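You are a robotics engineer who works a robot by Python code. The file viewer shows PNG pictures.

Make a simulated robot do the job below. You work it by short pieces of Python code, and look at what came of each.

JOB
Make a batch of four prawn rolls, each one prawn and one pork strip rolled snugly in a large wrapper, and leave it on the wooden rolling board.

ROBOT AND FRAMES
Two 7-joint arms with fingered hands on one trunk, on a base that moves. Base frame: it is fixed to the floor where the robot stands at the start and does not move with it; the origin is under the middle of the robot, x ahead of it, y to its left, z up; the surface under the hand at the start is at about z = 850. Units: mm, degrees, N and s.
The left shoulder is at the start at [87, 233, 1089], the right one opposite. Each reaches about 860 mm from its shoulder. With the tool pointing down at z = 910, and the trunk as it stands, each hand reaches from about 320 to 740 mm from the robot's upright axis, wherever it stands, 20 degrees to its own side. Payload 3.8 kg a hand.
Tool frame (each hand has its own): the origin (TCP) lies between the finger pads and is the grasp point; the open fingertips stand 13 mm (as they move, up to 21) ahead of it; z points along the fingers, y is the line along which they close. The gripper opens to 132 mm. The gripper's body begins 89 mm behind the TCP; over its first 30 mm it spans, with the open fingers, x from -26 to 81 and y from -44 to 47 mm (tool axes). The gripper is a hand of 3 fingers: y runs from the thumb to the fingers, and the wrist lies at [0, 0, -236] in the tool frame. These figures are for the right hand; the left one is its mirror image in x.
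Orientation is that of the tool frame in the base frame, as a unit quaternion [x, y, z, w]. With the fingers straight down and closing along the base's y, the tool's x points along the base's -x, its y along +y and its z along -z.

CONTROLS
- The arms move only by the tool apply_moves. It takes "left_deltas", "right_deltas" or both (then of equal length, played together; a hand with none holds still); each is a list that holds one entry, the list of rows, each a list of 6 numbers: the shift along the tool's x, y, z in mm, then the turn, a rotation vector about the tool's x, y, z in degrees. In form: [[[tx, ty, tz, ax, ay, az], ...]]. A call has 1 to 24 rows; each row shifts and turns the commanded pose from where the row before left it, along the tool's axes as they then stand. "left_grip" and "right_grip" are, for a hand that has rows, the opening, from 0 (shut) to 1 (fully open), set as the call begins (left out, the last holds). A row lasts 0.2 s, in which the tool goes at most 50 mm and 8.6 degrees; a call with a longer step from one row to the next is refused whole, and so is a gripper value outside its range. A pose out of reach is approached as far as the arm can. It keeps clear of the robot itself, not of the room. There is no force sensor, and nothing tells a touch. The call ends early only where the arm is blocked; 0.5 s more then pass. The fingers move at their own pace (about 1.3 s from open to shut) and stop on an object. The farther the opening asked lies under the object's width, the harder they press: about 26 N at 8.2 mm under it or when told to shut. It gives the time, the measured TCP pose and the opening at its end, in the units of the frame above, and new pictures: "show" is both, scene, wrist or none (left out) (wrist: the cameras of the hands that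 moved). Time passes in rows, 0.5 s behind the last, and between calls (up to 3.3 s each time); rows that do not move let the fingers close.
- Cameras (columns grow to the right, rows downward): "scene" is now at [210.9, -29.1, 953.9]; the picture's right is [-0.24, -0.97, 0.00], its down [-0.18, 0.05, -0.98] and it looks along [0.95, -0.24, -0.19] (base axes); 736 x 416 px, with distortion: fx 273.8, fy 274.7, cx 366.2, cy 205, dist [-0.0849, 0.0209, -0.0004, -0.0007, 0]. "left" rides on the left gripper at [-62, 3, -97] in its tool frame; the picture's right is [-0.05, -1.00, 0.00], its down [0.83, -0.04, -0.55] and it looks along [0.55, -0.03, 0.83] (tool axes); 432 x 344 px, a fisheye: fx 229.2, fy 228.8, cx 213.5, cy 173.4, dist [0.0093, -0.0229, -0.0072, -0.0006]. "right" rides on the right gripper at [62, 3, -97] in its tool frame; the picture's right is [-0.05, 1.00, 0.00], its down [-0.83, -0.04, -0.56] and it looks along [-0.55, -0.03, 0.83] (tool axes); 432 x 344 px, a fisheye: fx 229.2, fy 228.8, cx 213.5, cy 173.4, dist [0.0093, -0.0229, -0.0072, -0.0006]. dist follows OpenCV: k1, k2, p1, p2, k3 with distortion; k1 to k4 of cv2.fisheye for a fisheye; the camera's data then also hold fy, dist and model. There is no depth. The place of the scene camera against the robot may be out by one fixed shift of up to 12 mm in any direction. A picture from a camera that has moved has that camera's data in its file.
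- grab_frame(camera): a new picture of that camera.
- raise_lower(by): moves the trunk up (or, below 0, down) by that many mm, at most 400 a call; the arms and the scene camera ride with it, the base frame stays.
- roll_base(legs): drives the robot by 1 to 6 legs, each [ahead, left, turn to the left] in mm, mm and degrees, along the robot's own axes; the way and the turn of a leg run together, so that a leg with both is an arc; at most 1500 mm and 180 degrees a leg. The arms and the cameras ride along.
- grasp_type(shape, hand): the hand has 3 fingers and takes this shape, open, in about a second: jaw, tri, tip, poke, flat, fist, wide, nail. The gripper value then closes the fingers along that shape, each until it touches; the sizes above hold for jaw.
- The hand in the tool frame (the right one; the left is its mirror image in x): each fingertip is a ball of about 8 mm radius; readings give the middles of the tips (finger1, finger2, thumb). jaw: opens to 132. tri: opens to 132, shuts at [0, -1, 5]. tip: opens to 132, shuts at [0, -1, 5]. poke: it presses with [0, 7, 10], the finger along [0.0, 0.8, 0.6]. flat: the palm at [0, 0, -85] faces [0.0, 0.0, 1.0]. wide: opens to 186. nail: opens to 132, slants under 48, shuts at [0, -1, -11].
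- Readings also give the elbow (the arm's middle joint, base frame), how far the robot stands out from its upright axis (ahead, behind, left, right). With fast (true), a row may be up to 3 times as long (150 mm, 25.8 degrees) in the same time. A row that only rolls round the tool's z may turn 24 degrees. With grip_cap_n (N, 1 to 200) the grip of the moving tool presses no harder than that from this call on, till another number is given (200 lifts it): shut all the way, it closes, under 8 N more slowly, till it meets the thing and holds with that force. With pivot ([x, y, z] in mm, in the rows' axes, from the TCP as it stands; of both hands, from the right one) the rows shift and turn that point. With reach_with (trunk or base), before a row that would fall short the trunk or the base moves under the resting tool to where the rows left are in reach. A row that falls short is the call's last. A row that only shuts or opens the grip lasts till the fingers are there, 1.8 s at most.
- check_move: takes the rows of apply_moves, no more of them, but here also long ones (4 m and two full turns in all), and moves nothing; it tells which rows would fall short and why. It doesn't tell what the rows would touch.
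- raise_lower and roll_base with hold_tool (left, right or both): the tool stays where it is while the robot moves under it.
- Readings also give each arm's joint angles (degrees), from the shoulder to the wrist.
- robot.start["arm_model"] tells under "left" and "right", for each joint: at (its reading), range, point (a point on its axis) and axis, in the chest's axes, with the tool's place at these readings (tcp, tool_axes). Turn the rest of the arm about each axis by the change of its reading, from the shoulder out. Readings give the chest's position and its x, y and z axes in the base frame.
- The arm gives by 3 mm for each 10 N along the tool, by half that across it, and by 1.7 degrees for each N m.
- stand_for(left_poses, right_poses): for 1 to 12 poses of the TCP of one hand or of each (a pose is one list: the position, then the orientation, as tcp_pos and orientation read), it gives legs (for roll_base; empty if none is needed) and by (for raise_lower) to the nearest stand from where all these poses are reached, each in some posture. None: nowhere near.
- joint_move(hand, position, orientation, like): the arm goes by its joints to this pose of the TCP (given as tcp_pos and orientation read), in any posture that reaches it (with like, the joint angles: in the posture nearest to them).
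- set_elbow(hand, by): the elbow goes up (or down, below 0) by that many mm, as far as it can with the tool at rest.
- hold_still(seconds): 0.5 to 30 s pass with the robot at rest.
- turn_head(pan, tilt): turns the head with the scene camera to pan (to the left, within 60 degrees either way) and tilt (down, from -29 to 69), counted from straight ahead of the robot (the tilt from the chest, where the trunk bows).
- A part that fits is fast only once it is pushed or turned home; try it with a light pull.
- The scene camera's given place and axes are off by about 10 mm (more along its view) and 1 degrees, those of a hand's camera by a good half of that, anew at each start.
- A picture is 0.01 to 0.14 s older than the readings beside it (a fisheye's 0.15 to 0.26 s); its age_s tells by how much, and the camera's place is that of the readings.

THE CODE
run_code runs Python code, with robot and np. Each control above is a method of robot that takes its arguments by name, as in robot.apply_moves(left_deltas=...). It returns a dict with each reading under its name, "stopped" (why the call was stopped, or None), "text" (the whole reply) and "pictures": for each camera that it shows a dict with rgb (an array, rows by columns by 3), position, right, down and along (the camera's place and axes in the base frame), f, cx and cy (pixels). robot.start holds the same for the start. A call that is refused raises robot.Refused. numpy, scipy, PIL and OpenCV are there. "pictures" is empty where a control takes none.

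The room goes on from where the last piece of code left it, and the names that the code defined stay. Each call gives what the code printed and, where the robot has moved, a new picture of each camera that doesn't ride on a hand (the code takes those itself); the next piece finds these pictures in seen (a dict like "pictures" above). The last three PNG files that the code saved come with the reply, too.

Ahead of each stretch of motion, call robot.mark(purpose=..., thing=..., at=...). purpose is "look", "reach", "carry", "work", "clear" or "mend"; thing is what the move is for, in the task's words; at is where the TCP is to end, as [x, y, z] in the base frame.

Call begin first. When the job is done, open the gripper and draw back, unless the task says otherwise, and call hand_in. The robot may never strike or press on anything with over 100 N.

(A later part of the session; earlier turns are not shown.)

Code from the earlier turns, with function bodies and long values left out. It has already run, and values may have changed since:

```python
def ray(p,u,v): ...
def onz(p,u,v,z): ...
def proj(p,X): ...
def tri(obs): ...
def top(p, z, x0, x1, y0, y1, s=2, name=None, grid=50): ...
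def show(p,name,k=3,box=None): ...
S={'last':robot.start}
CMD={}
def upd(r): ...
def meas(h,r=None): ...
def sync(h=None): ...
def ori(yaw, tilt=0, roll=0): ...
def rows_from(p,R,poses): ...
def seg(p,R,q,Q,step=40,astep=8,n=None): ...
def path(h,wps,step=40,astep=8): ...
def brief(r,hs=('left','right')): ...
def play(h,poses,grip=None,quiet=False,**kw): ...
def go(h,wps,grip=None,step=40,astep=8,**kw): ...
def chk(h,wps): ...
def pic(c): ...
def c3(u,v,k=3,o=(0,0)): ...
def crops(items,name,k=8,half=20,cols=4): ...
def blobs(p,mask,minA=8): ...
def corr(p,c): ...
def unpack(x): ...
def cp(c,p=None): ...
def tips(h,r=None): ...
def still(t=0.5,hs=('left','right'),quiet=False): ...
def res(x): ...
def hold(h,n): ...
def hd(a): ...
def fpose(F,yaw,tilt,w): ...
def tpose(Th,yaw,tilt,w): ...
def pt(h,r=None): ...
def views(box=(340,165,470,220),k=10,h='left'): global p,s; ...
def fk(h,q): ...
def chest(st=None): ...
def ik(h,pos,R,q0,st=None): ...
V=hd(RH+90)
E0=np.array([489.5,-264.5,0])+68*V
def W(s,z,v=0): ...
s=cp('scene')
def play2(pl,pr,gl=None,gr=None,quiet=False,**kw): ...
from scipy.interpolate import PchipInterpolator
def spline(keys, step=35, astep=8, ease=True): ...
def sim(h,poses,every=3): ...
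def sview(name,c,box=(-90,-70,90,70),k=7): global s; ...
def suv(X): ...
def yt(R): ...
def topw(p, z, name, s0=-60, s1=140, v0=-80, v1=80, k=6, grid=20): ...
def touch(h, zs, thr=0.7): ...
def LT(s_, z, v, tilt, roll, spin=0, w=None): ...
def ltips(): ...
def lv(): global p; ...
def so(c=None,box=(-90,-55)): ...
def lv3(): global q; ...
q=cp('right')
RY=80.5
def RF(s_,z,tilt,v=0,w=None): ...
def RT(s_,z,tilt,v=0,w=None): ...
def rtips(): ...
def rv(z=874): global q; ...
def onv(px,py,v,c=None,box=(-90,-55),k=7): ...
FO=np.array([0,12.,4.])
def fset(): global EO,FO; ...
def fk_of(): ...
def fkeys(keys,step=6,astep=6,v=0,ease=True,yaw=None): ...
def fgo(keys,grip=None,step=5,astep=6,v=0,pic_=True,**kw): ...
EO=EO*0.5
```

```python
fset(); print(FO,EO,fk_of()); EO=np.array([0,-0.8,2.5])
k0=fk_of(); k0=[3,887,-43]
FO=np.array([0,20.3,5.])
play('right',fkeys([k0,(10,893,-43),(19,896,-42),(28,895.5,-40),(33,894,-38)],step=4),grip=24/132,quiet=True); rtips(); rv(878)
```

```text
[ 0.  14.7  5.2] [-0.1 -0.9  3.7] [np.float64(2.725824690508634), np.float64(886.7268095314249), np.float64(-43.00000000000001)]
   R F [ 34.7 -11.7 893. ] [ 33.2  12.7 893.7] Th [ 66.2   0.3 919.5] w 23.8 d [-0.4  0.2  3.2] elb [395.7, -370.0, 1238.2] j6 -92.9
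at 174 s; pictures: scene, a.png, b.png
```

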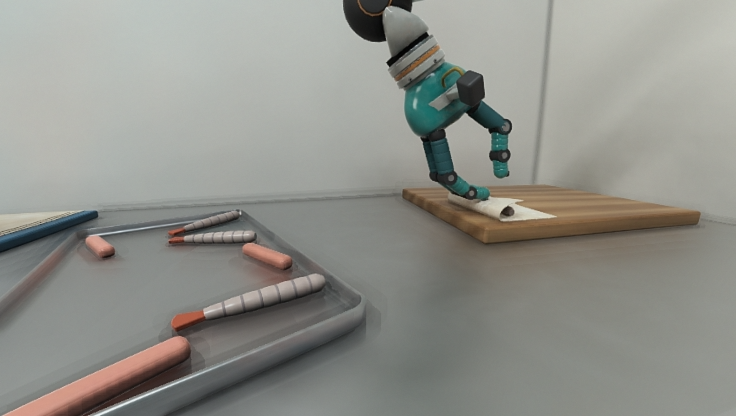

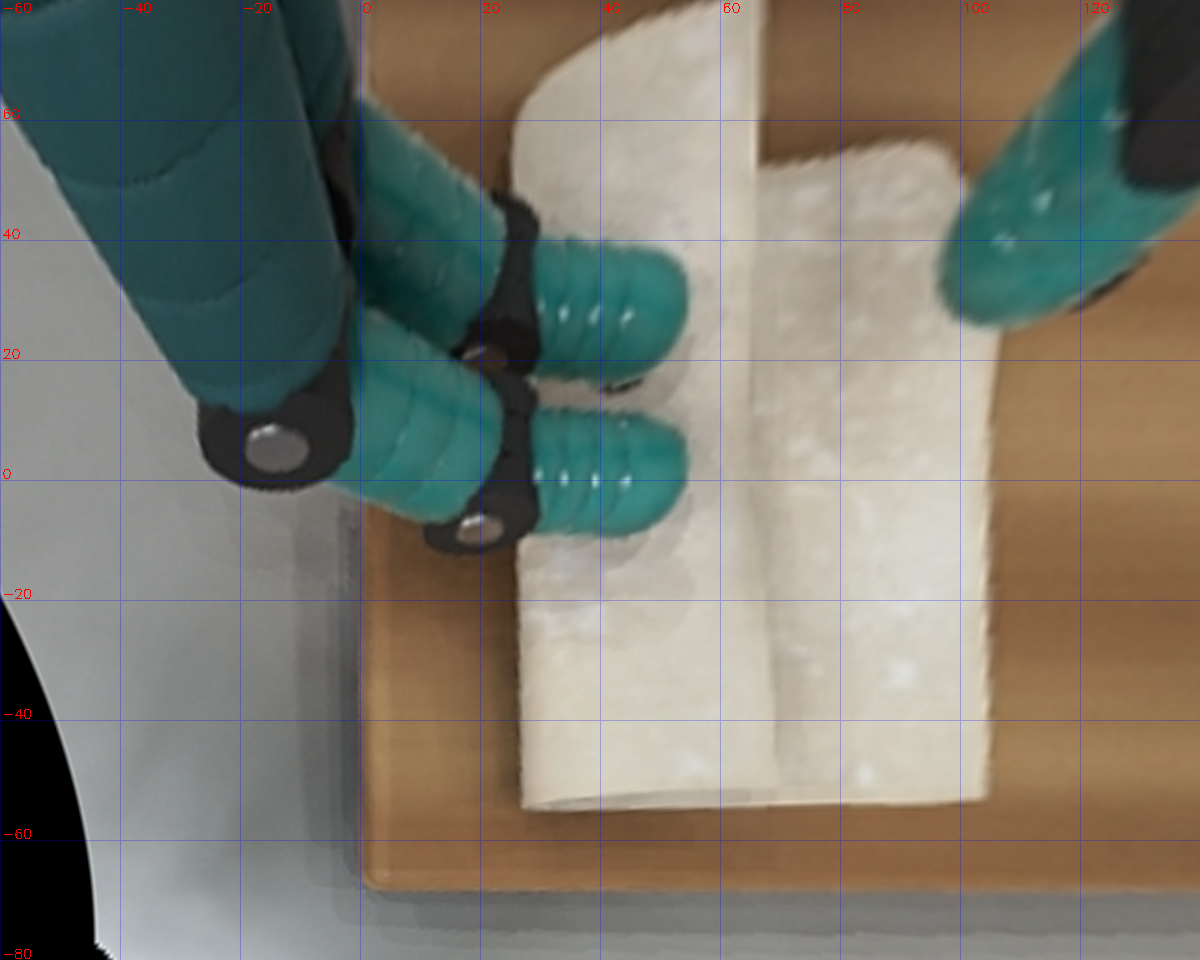

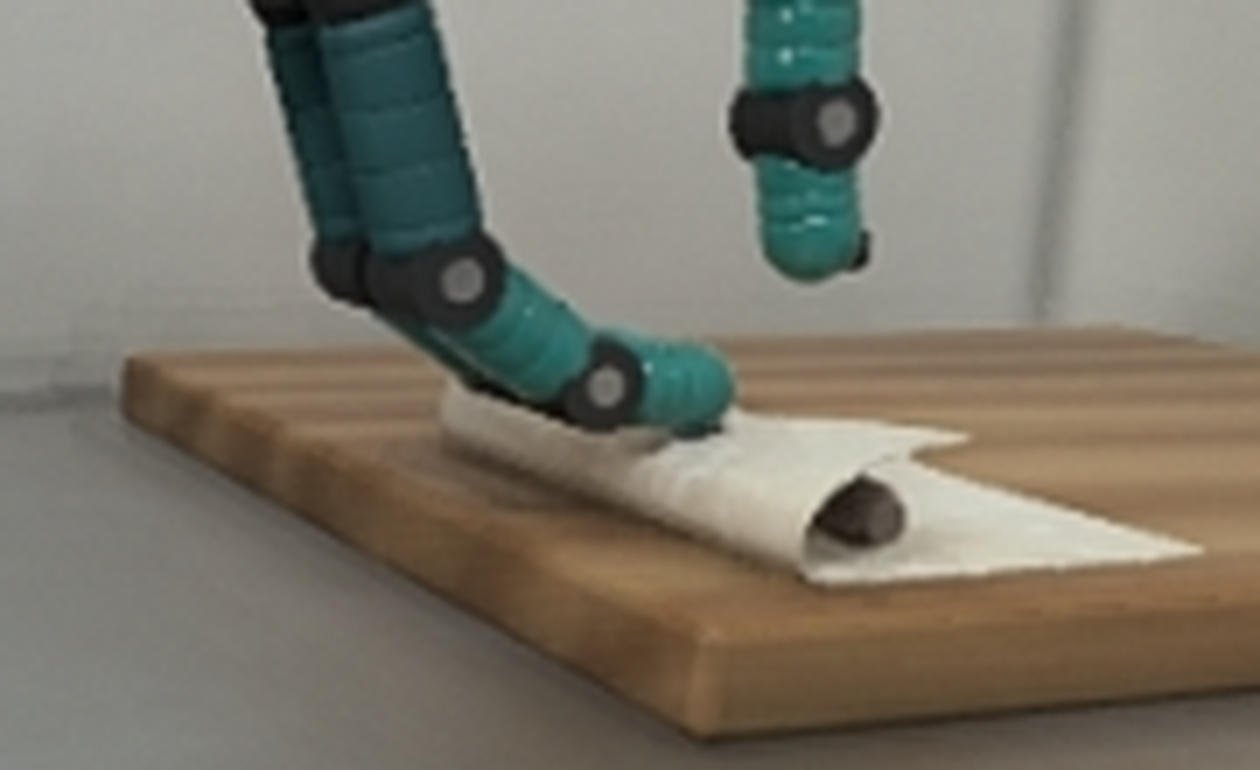

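```python
for nm,px,py,v in [('corner',970,437,-54),('apex',805,545,-54),('bottom',812,582,-54),('top',850,482,-54),('mid',910,455,-54),('prawn',882,516,-44),('tail',1203,549,-53),('edge mid',860,423,-20),('edge c',745,412,0)]:
    print(nm,onv(px,py,v))
topw(q,887,'a.png',-10,120,-70,70,8,10)
print(S['last']['right_fingertips'])
```

```text
corner [ 54.6 -54.  891.6]
apex [ 26.1 -54.  875.8]
bottom [ 28.1 -54.  869.8]
top [ 33.1 -54.  885.4]
mid [ 43.7 -54.  889.2]
prawn [ 48.2 -44.  877. ]
tail [105.6 -53.  870.5]
edge mid [ 61.8 -20.  887.3]
edge c [ 53.    0.  885.9]
[[12.2, 19.9, 5.8], [-12.2, 20.5, 4.3], [0.3, -21.3, 4.1]]
at 174 s; pictures: a.png
```

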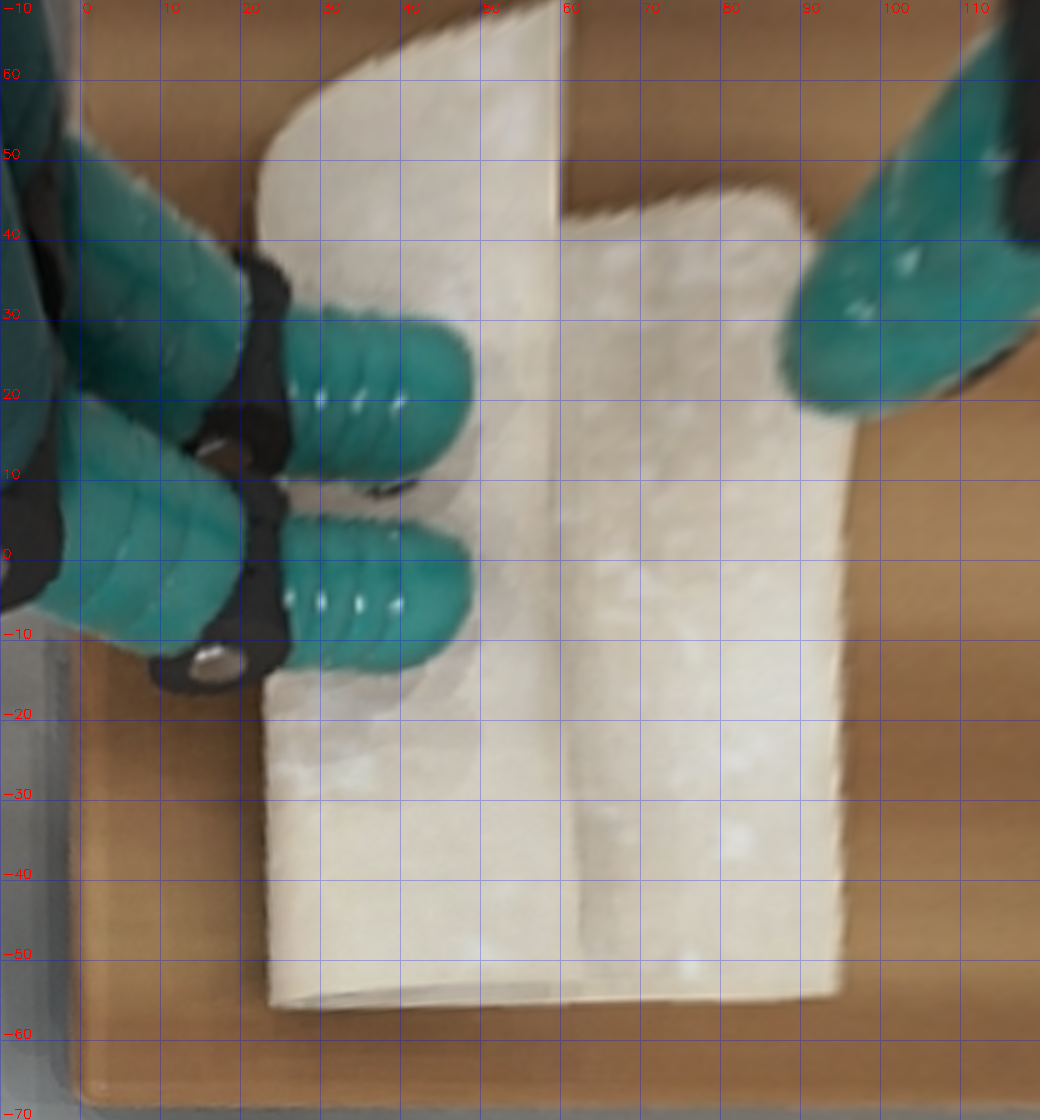

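```python
fset(); k0=fk_of(); print(FO,EO,k0); EO=np.array([0,0,2.5]); k0=[33.5,893,-38]
FO=np.array([0,12.3,5.])
play('right',fkeys([k0,(33.5,892.9,-37.9)],step=4)+fkeys([k0,(33,892,-25),(33,891,-11)],step=4,astep=5),grip=8/132,quiet=True); rtips(); rv(884)
```

```text
[ 0.  20.2  5. ] [-0.4  0.1  3.2] [np.float64(33.93424581645582), np.float64(893.3486590515521), np.float64(-38.0)]
   R F [ 33.5 -11.2 891.6] [ 33.4  13.3 892. ] Th [ 57.5   0.7 897.7] w 6.9 d [-1.3  0.2  2. ] elb [336.2, -454.8, 1227.3] j6 -78.2
at 176 s; pictures: scene, a.png, b.png
```

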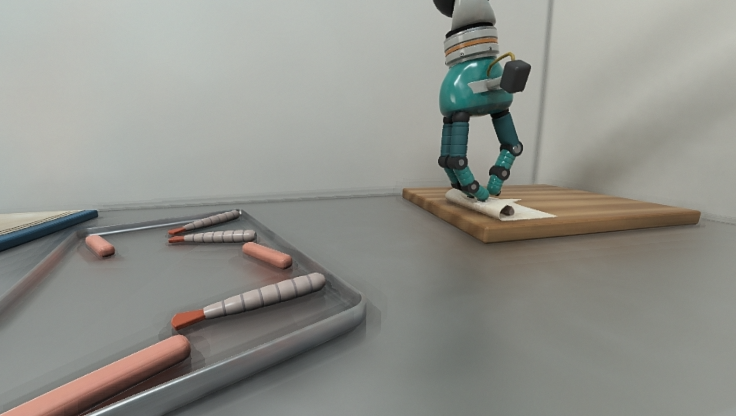

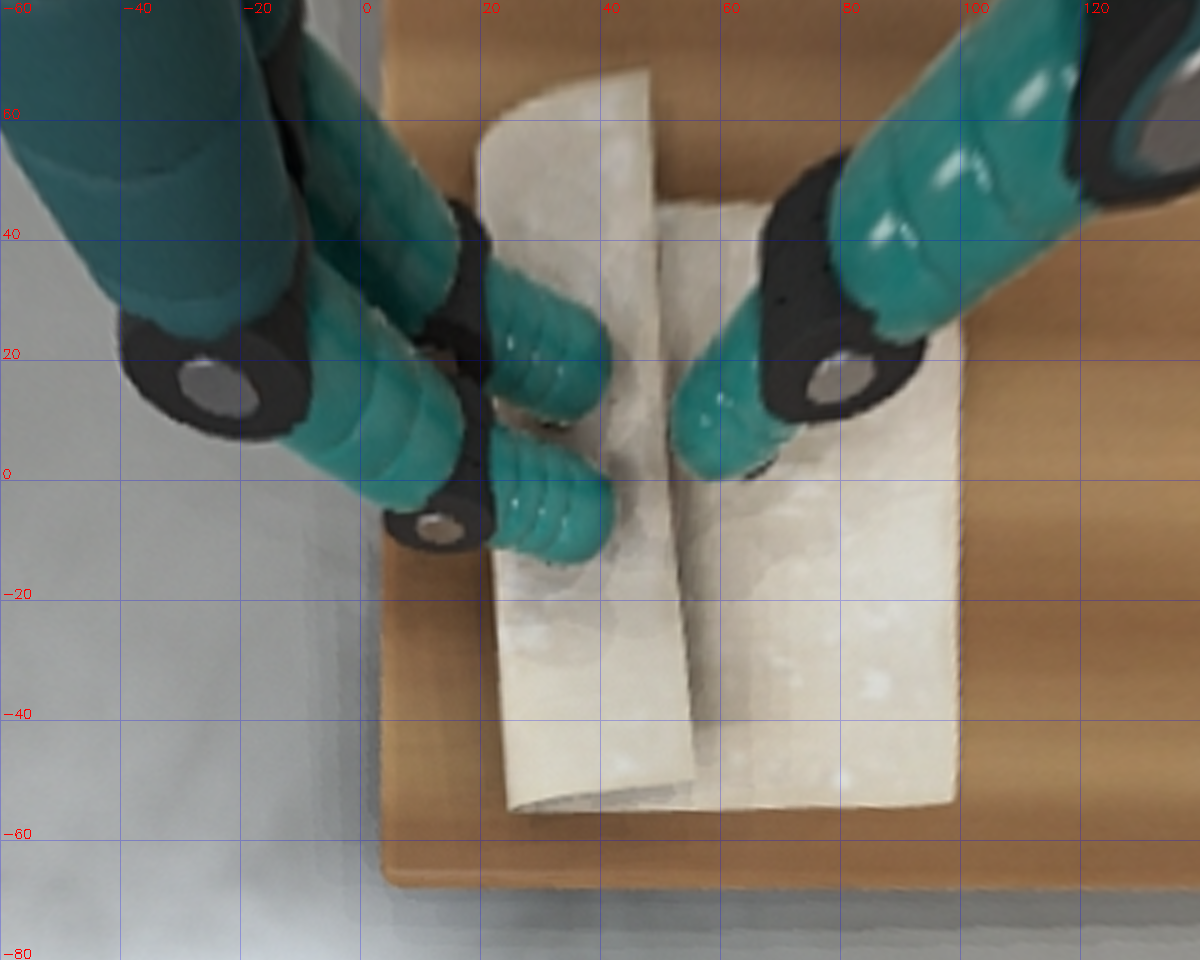

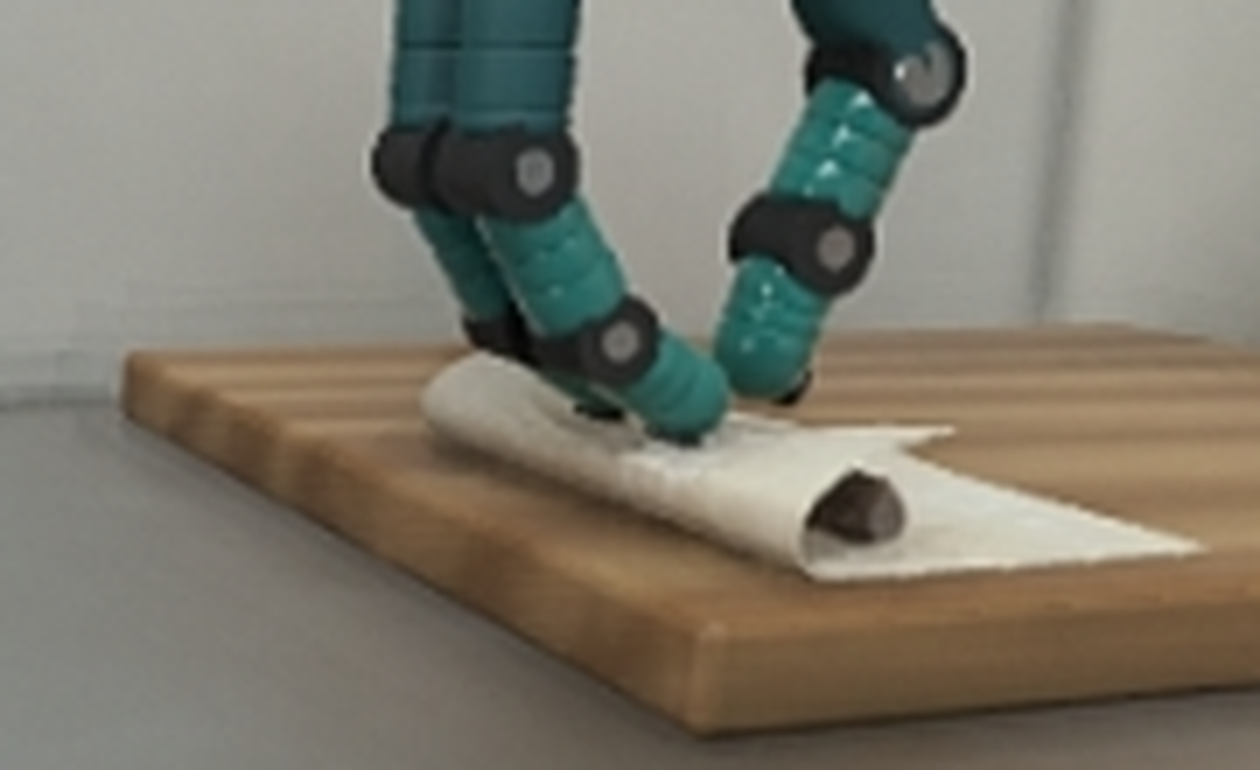

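```python
fset(); k0=fk_of(); print(FO,EO,k0)
FO=np.array([0,8.3,5.]); k0=fk_of(); print(k0)
play('right',fkeys([k0,(41.5,892.5,-8)],step=2,astep=5),grip=0,quiet=True); still(0.5,quiet=True); rtips(); rv(884); print(S['last']['right_fingertips'])
```

```text
[ 0.  11.8  5. ] [-1.2  0.1  1.9] [np.float64(33.42656180666241), np.float64(891.7692571179185), np.float64(-11.000000000000002)]
[np.float64(36.82271603932566), np.float64(892.3784667927953), np.float64(-11.000000000000002)]
   R F [ 54.5 -13.2 897.7] [ 50.3  11.  894.2] Th [ 45.7  -0.8 895.8] w 0.0 d [-0.2 -0.4  2.3] elb [327.9, -467.4, 1220.7] j6 -76.9
[[12.1, -5.6, 1.3], [-12.1, -1.0, 4.2], [-0.4, 3.3, 2.0]]
at 177 s; pictures: scene, a.png, b.png
```

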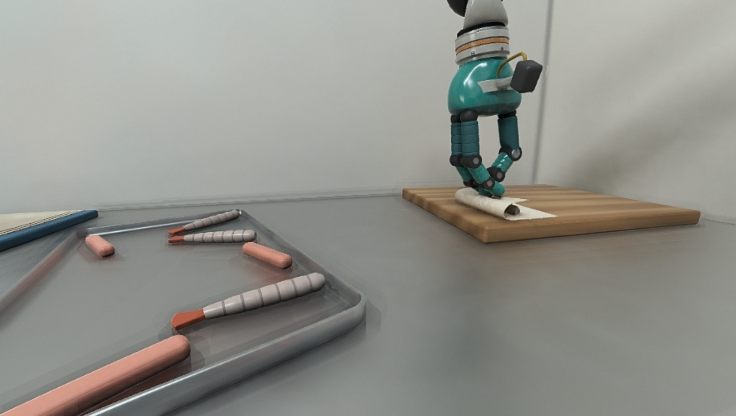

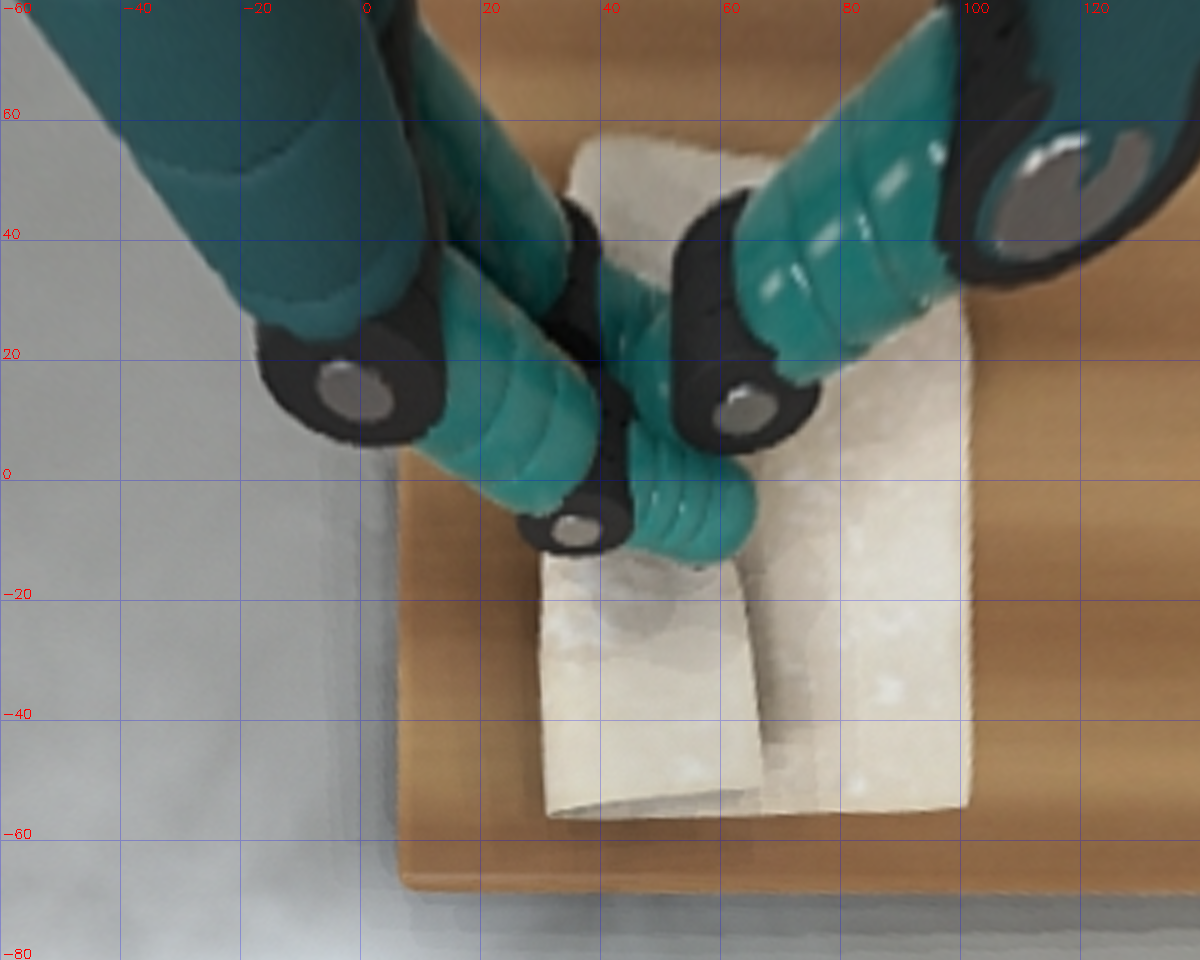

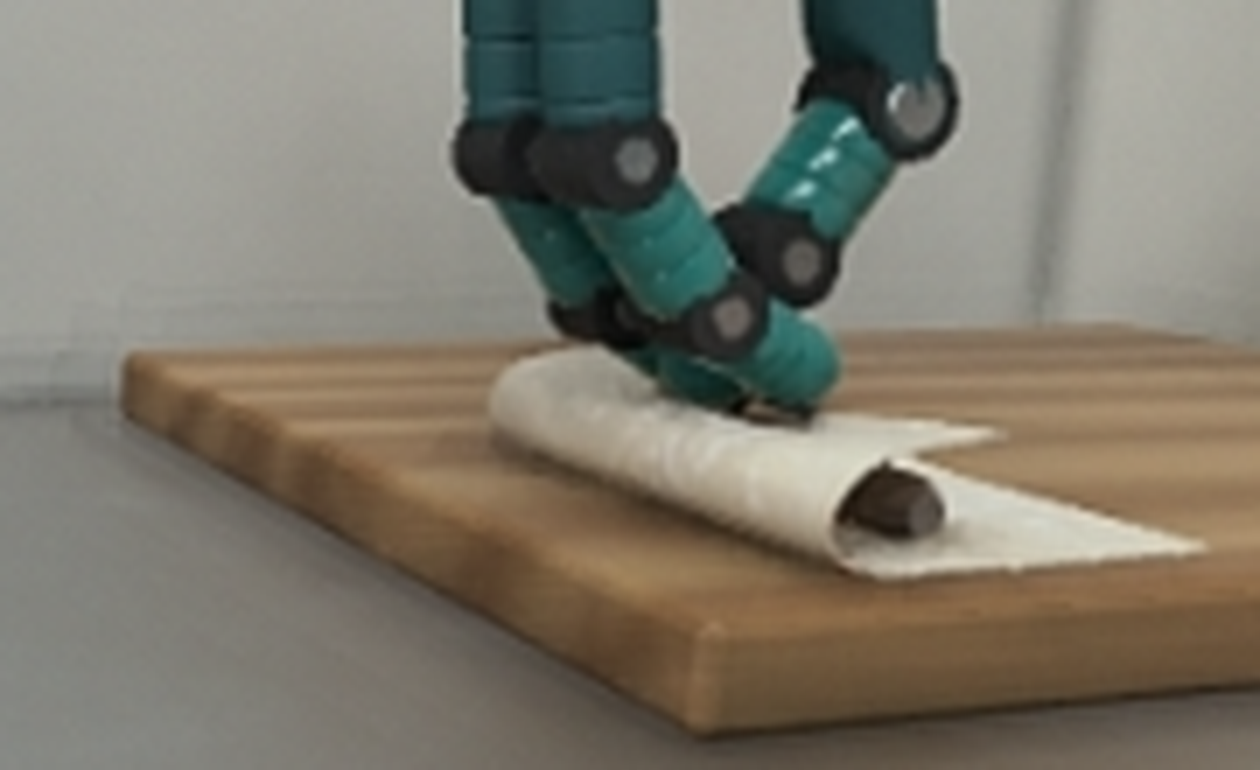

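```python
print(suv(meas('right')[0]))
EO=CMD['right'][0]-meas('right')[0]
go('right',[(W(51,899.3,-1)+EO,ori(RY,10))],step=3,astep=5,quiet=True); rtips()
play('right',hold('right',3),grip=6/132,quiet=True); rtips(); rv(884); print(S['last']['right_fingertips'])
```

```text
[ 48.7  -1.1 898.2]
   R F [ 58.4 -13.7 895.3] [ 51.7  10.8 893.6] Th [ 47.9  -0.9 896.6] w 0.0 d [0.2 0.1 3.6] elb [281.8, -504.7, 1197.6] j6 -68.8
   R F [ 53.5 -12.6 897.6] [ 39.   10.9 895.3] Th [ 52.4  -1.4 897.1] w 1.5 d [0.1 0.1 3.8] elb [281.8, -504.7, 1197.6] j6 -68.8
[[11.4, -2.0, -0.1], [-12.2, 11.8, 4.6], [0.2, -1.0, 0.5]]
at 184 s; pictures: scene, a.png, b.png
```

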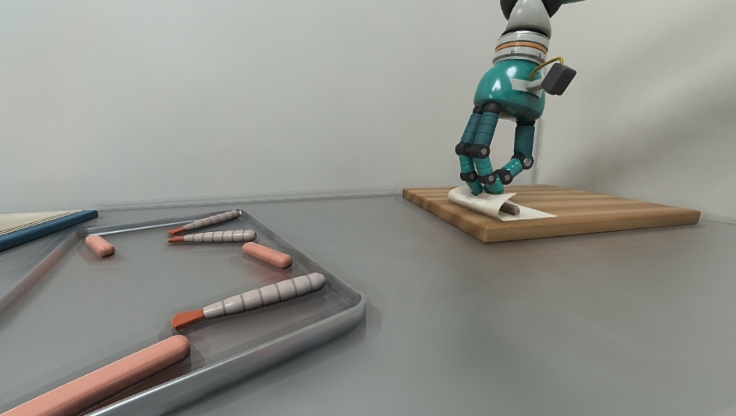

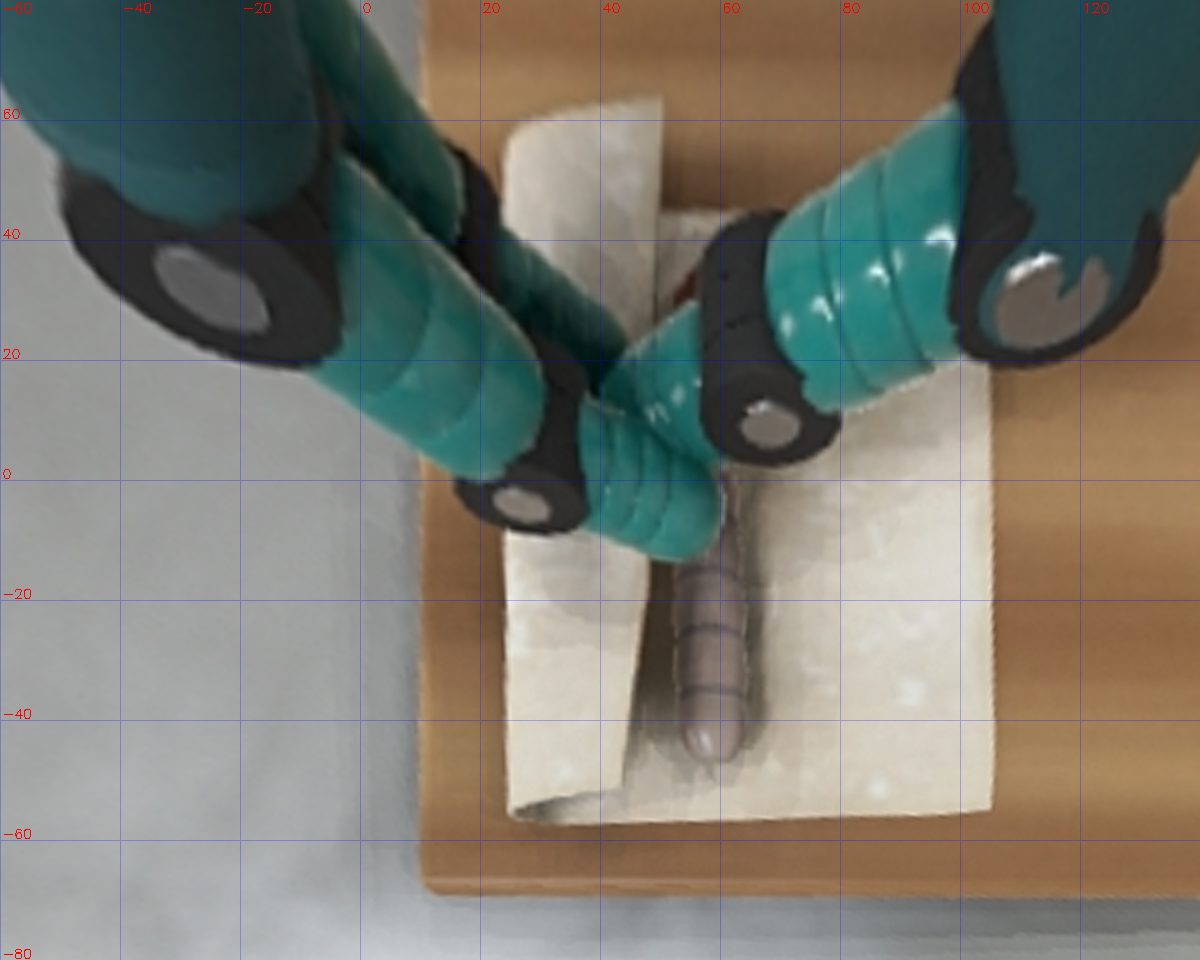

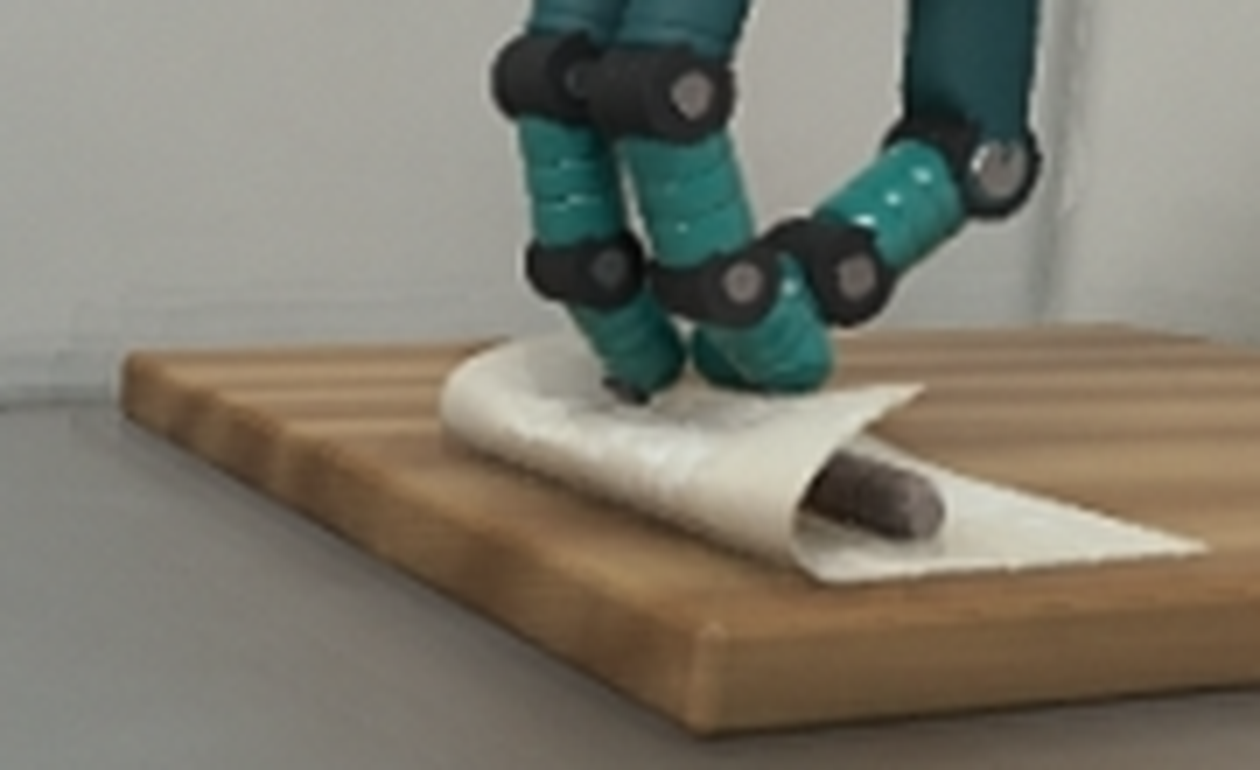

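```python
robot.mark(purpose='mend',thing='wrapper: let the flap unfold',at=list(map(float,W(40,932))))
go('right',[(W(47,912,-1)+EO,ori(RY,7)),(W(40,932,-1)+EO,ori(RY,0))],grip=40/132,step=8,astep=5,quiet=True); still(0.5,quiet=True); rtips(); rv(874); print(S['last']['right_fingertips'])
```

```text
R F [ 13.  -13.7 927.9] [ 13.7  10.3 926.8] Th [ 70.3  -1.4 928.9] w 40.6 d [0.4 0.7 1.9] elb [308.1, -480.3, 1221.8] j6 -77.5
[[12.3, 28.2, 4.6], [-11.8, 27.4, 5.7], [0.0, -29.1, 3.4]]
at 186 s; pictures: scene, a.png, b.png
```

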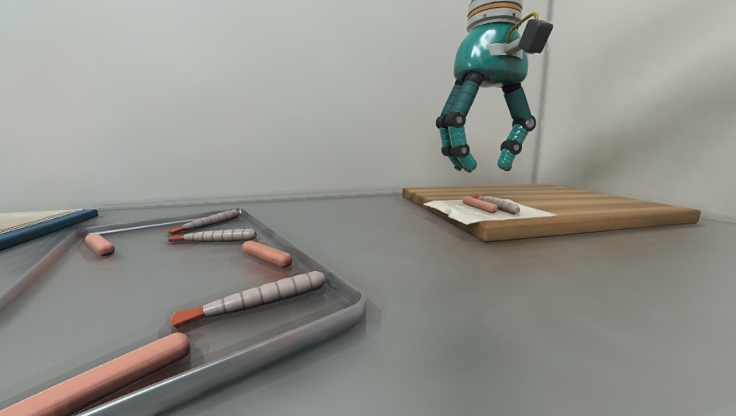

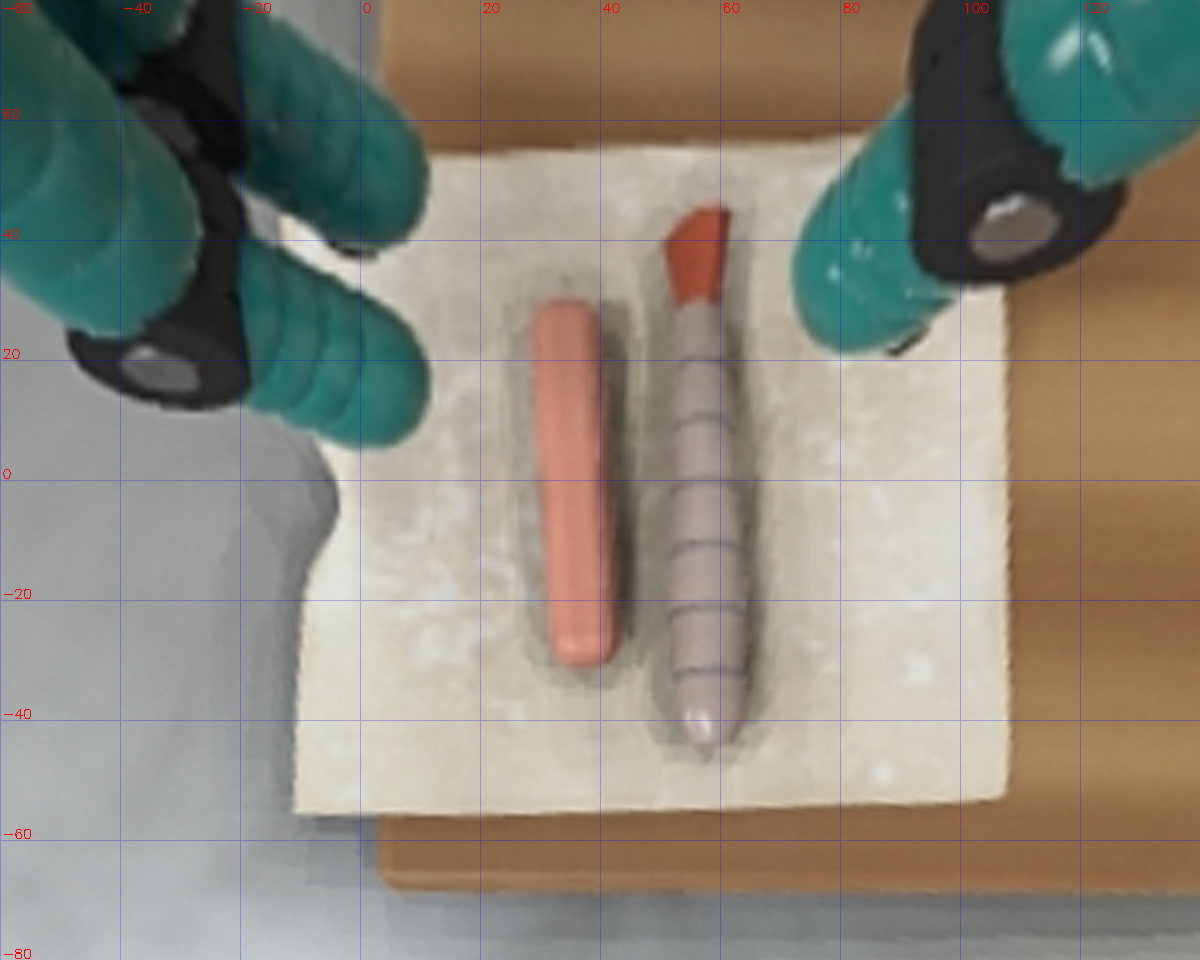

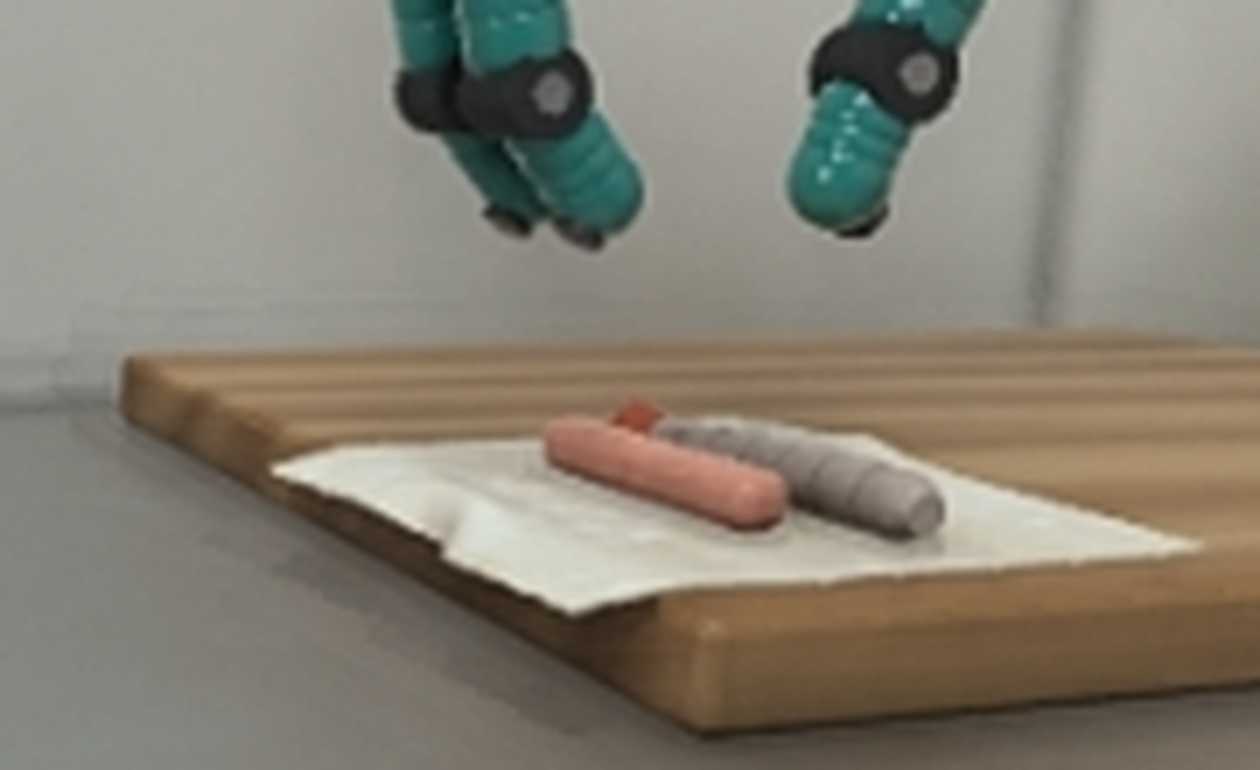

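```python
q=cp('right'); uv=proj(q,W(-5,870,-3))[0].astype(int); show(q,'a.png',10,(uv[0]-50,uv[1]-45,uv[0]+50,uv[1]+45))
sview('b.png',W(-5,870,-3),(-40,-25,40,25),14)
l=cp('left'); uv=proj(l,W(-5,870,-3))[0]; print(uv); show(l,'c.png',2)
```

```text
[-100. -100.]
at 186 s; pictures: a.png, b.png, c.png
```

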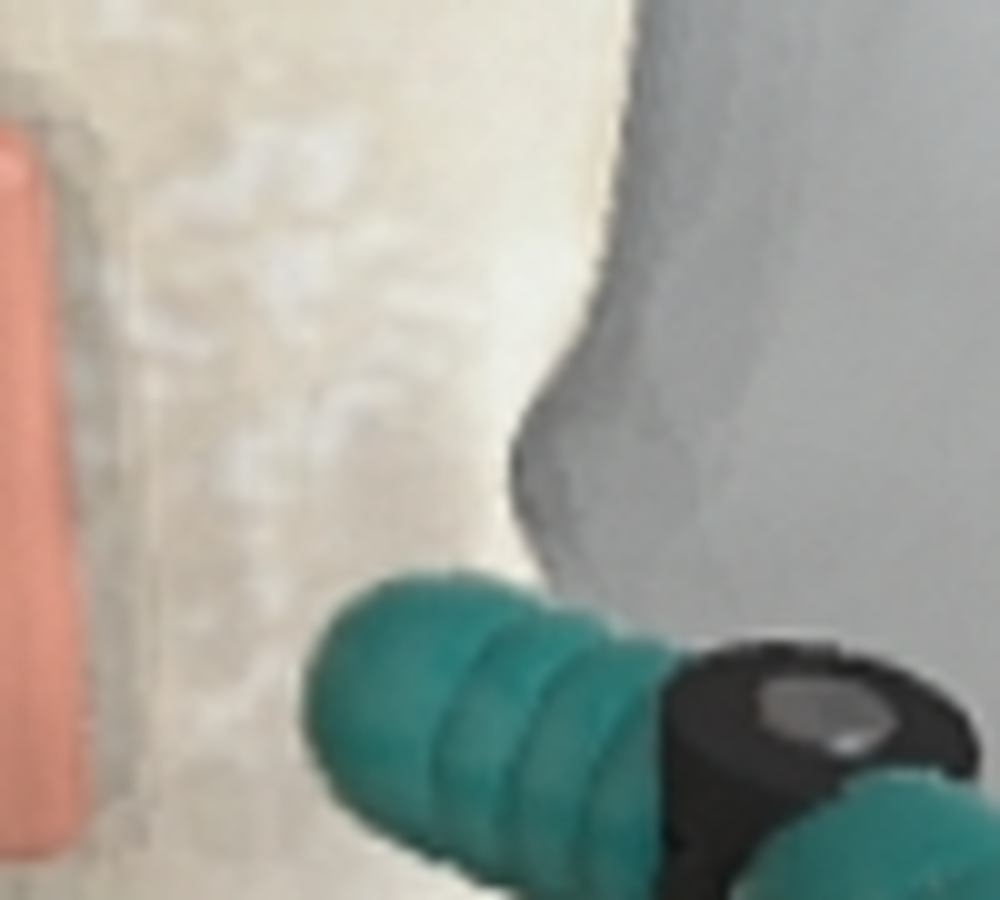

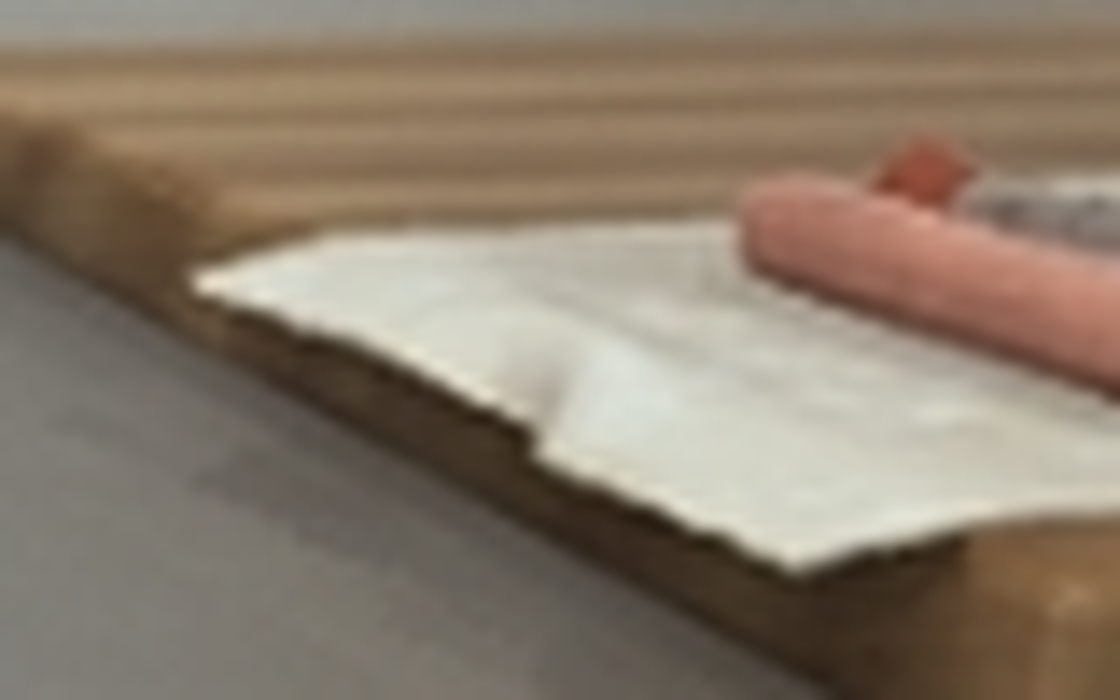

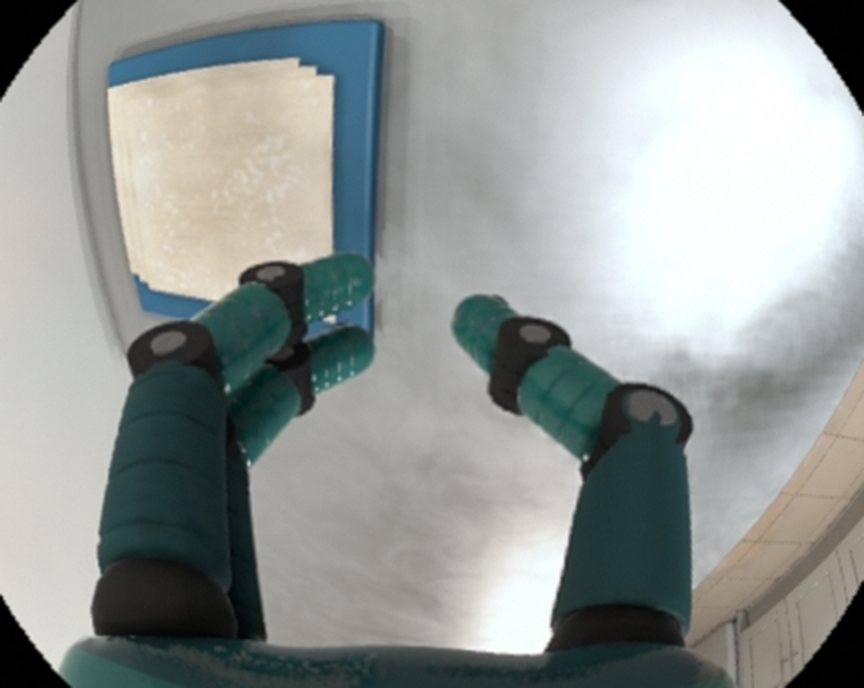

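```python
robot.mark(purpose='mend',thing='pork strip: push it up to the prawn',at=list(map(float,W(46,885,-2))))
EO=np.array([0,0,2.0])
go('right',[(W(45,900,-2)+EO,ori(RY,2),14),(W(45.5,888,-2)+EO,ori(RY,2),6),(W(45.5,885,-2)+EO,ori(RY,2),3)],quiet=True); rtips(); rv(874)
```

```text
R F [ 16.8 -15.6 882.4] [ 17.5   8.5 881.2] Th [ 74.1  -3.2 881.6] w 40.2 d [ 1.2 -0.6  1. ] elb [307.4, -489.1, 1203.1] j6 -70.7
at 188 s; pictures: scene, a.png, b.png
```

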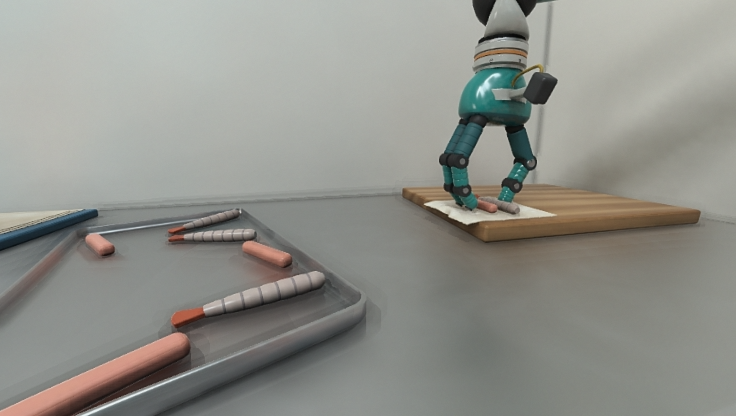

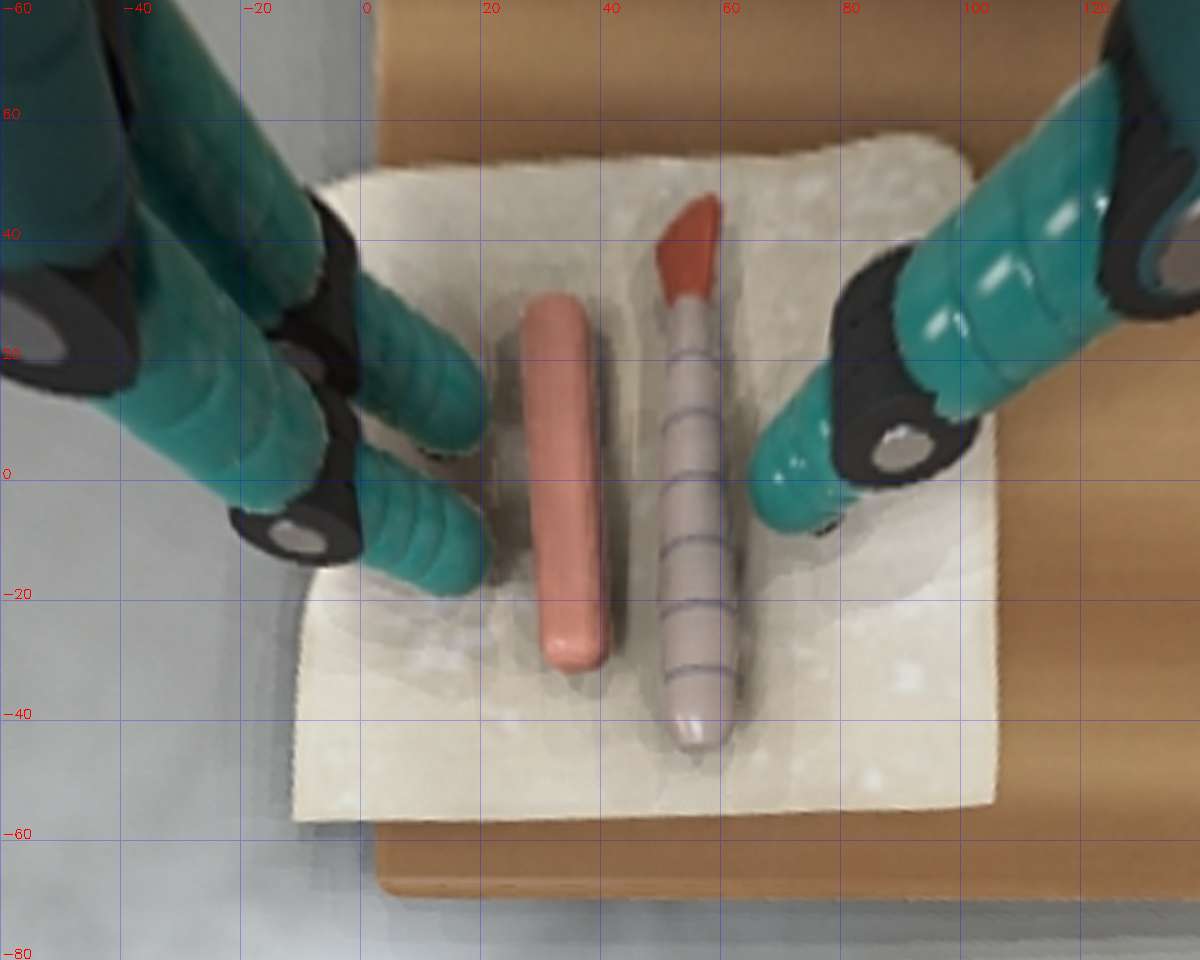

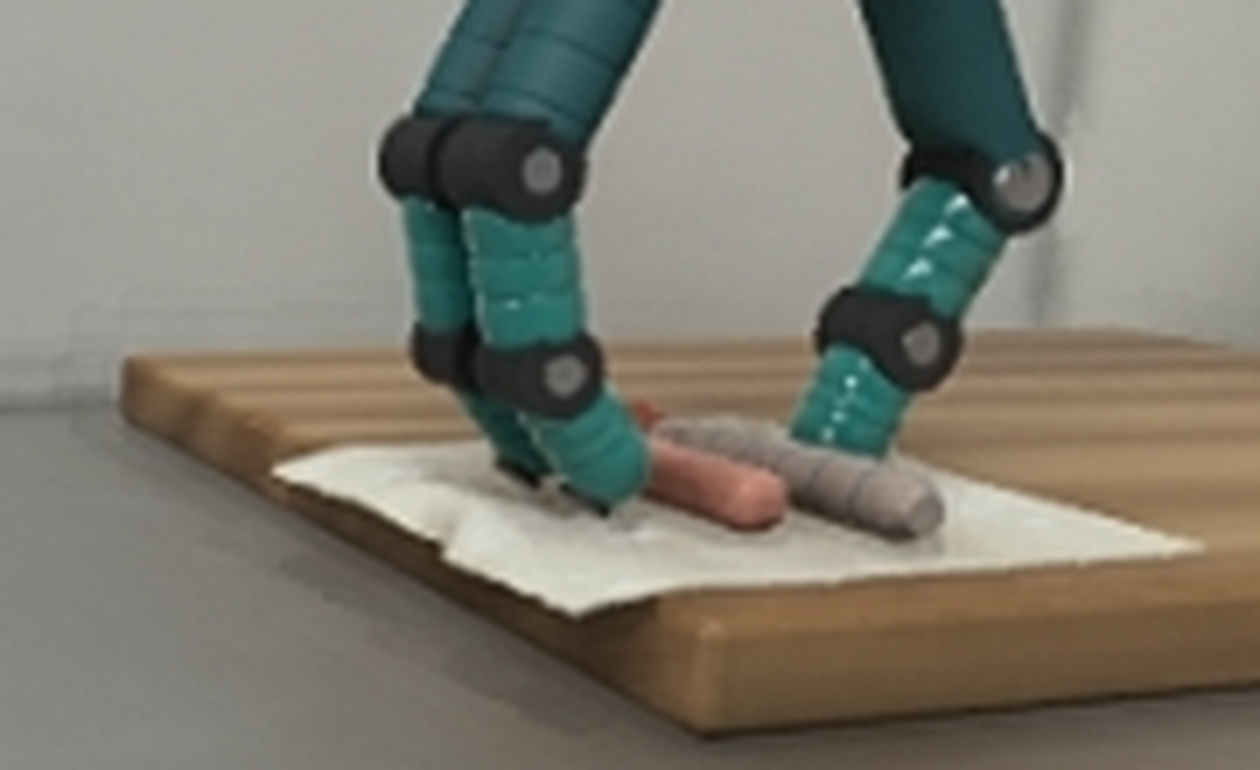

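```python
go('right',[(W(47,883.3,-2)+EO,ori(RY,4),3)],quiet=True); rtips()
go('right',[(W(51,883.3,-2)+EO,ori(RY,4.5),5)],grip=30/132,grip_cap_n=2.5,quiet=True); rtips(); rv(874)
```

```text
R F [ 19.3 -15.9 883.6] [ 20.    8.2 882.5] Th [ 76.5  -3.5 881.1] w 40.7 d [ 1.6  0.5 -1.1] elb [304.2, -492.8, 1204.8] j6 -69.2
   R F [ 27.9 -15.5 883. ] [ 28.2   8.8 882.1] Th [ 75.9  -3.1 880.7] w 31.3 d [ 0.9  0.1 -1.1] elb [298.5, -495.9, 1203.1] j6 -69.3
at 189 s; pictures: scene, a.png, b.png
```

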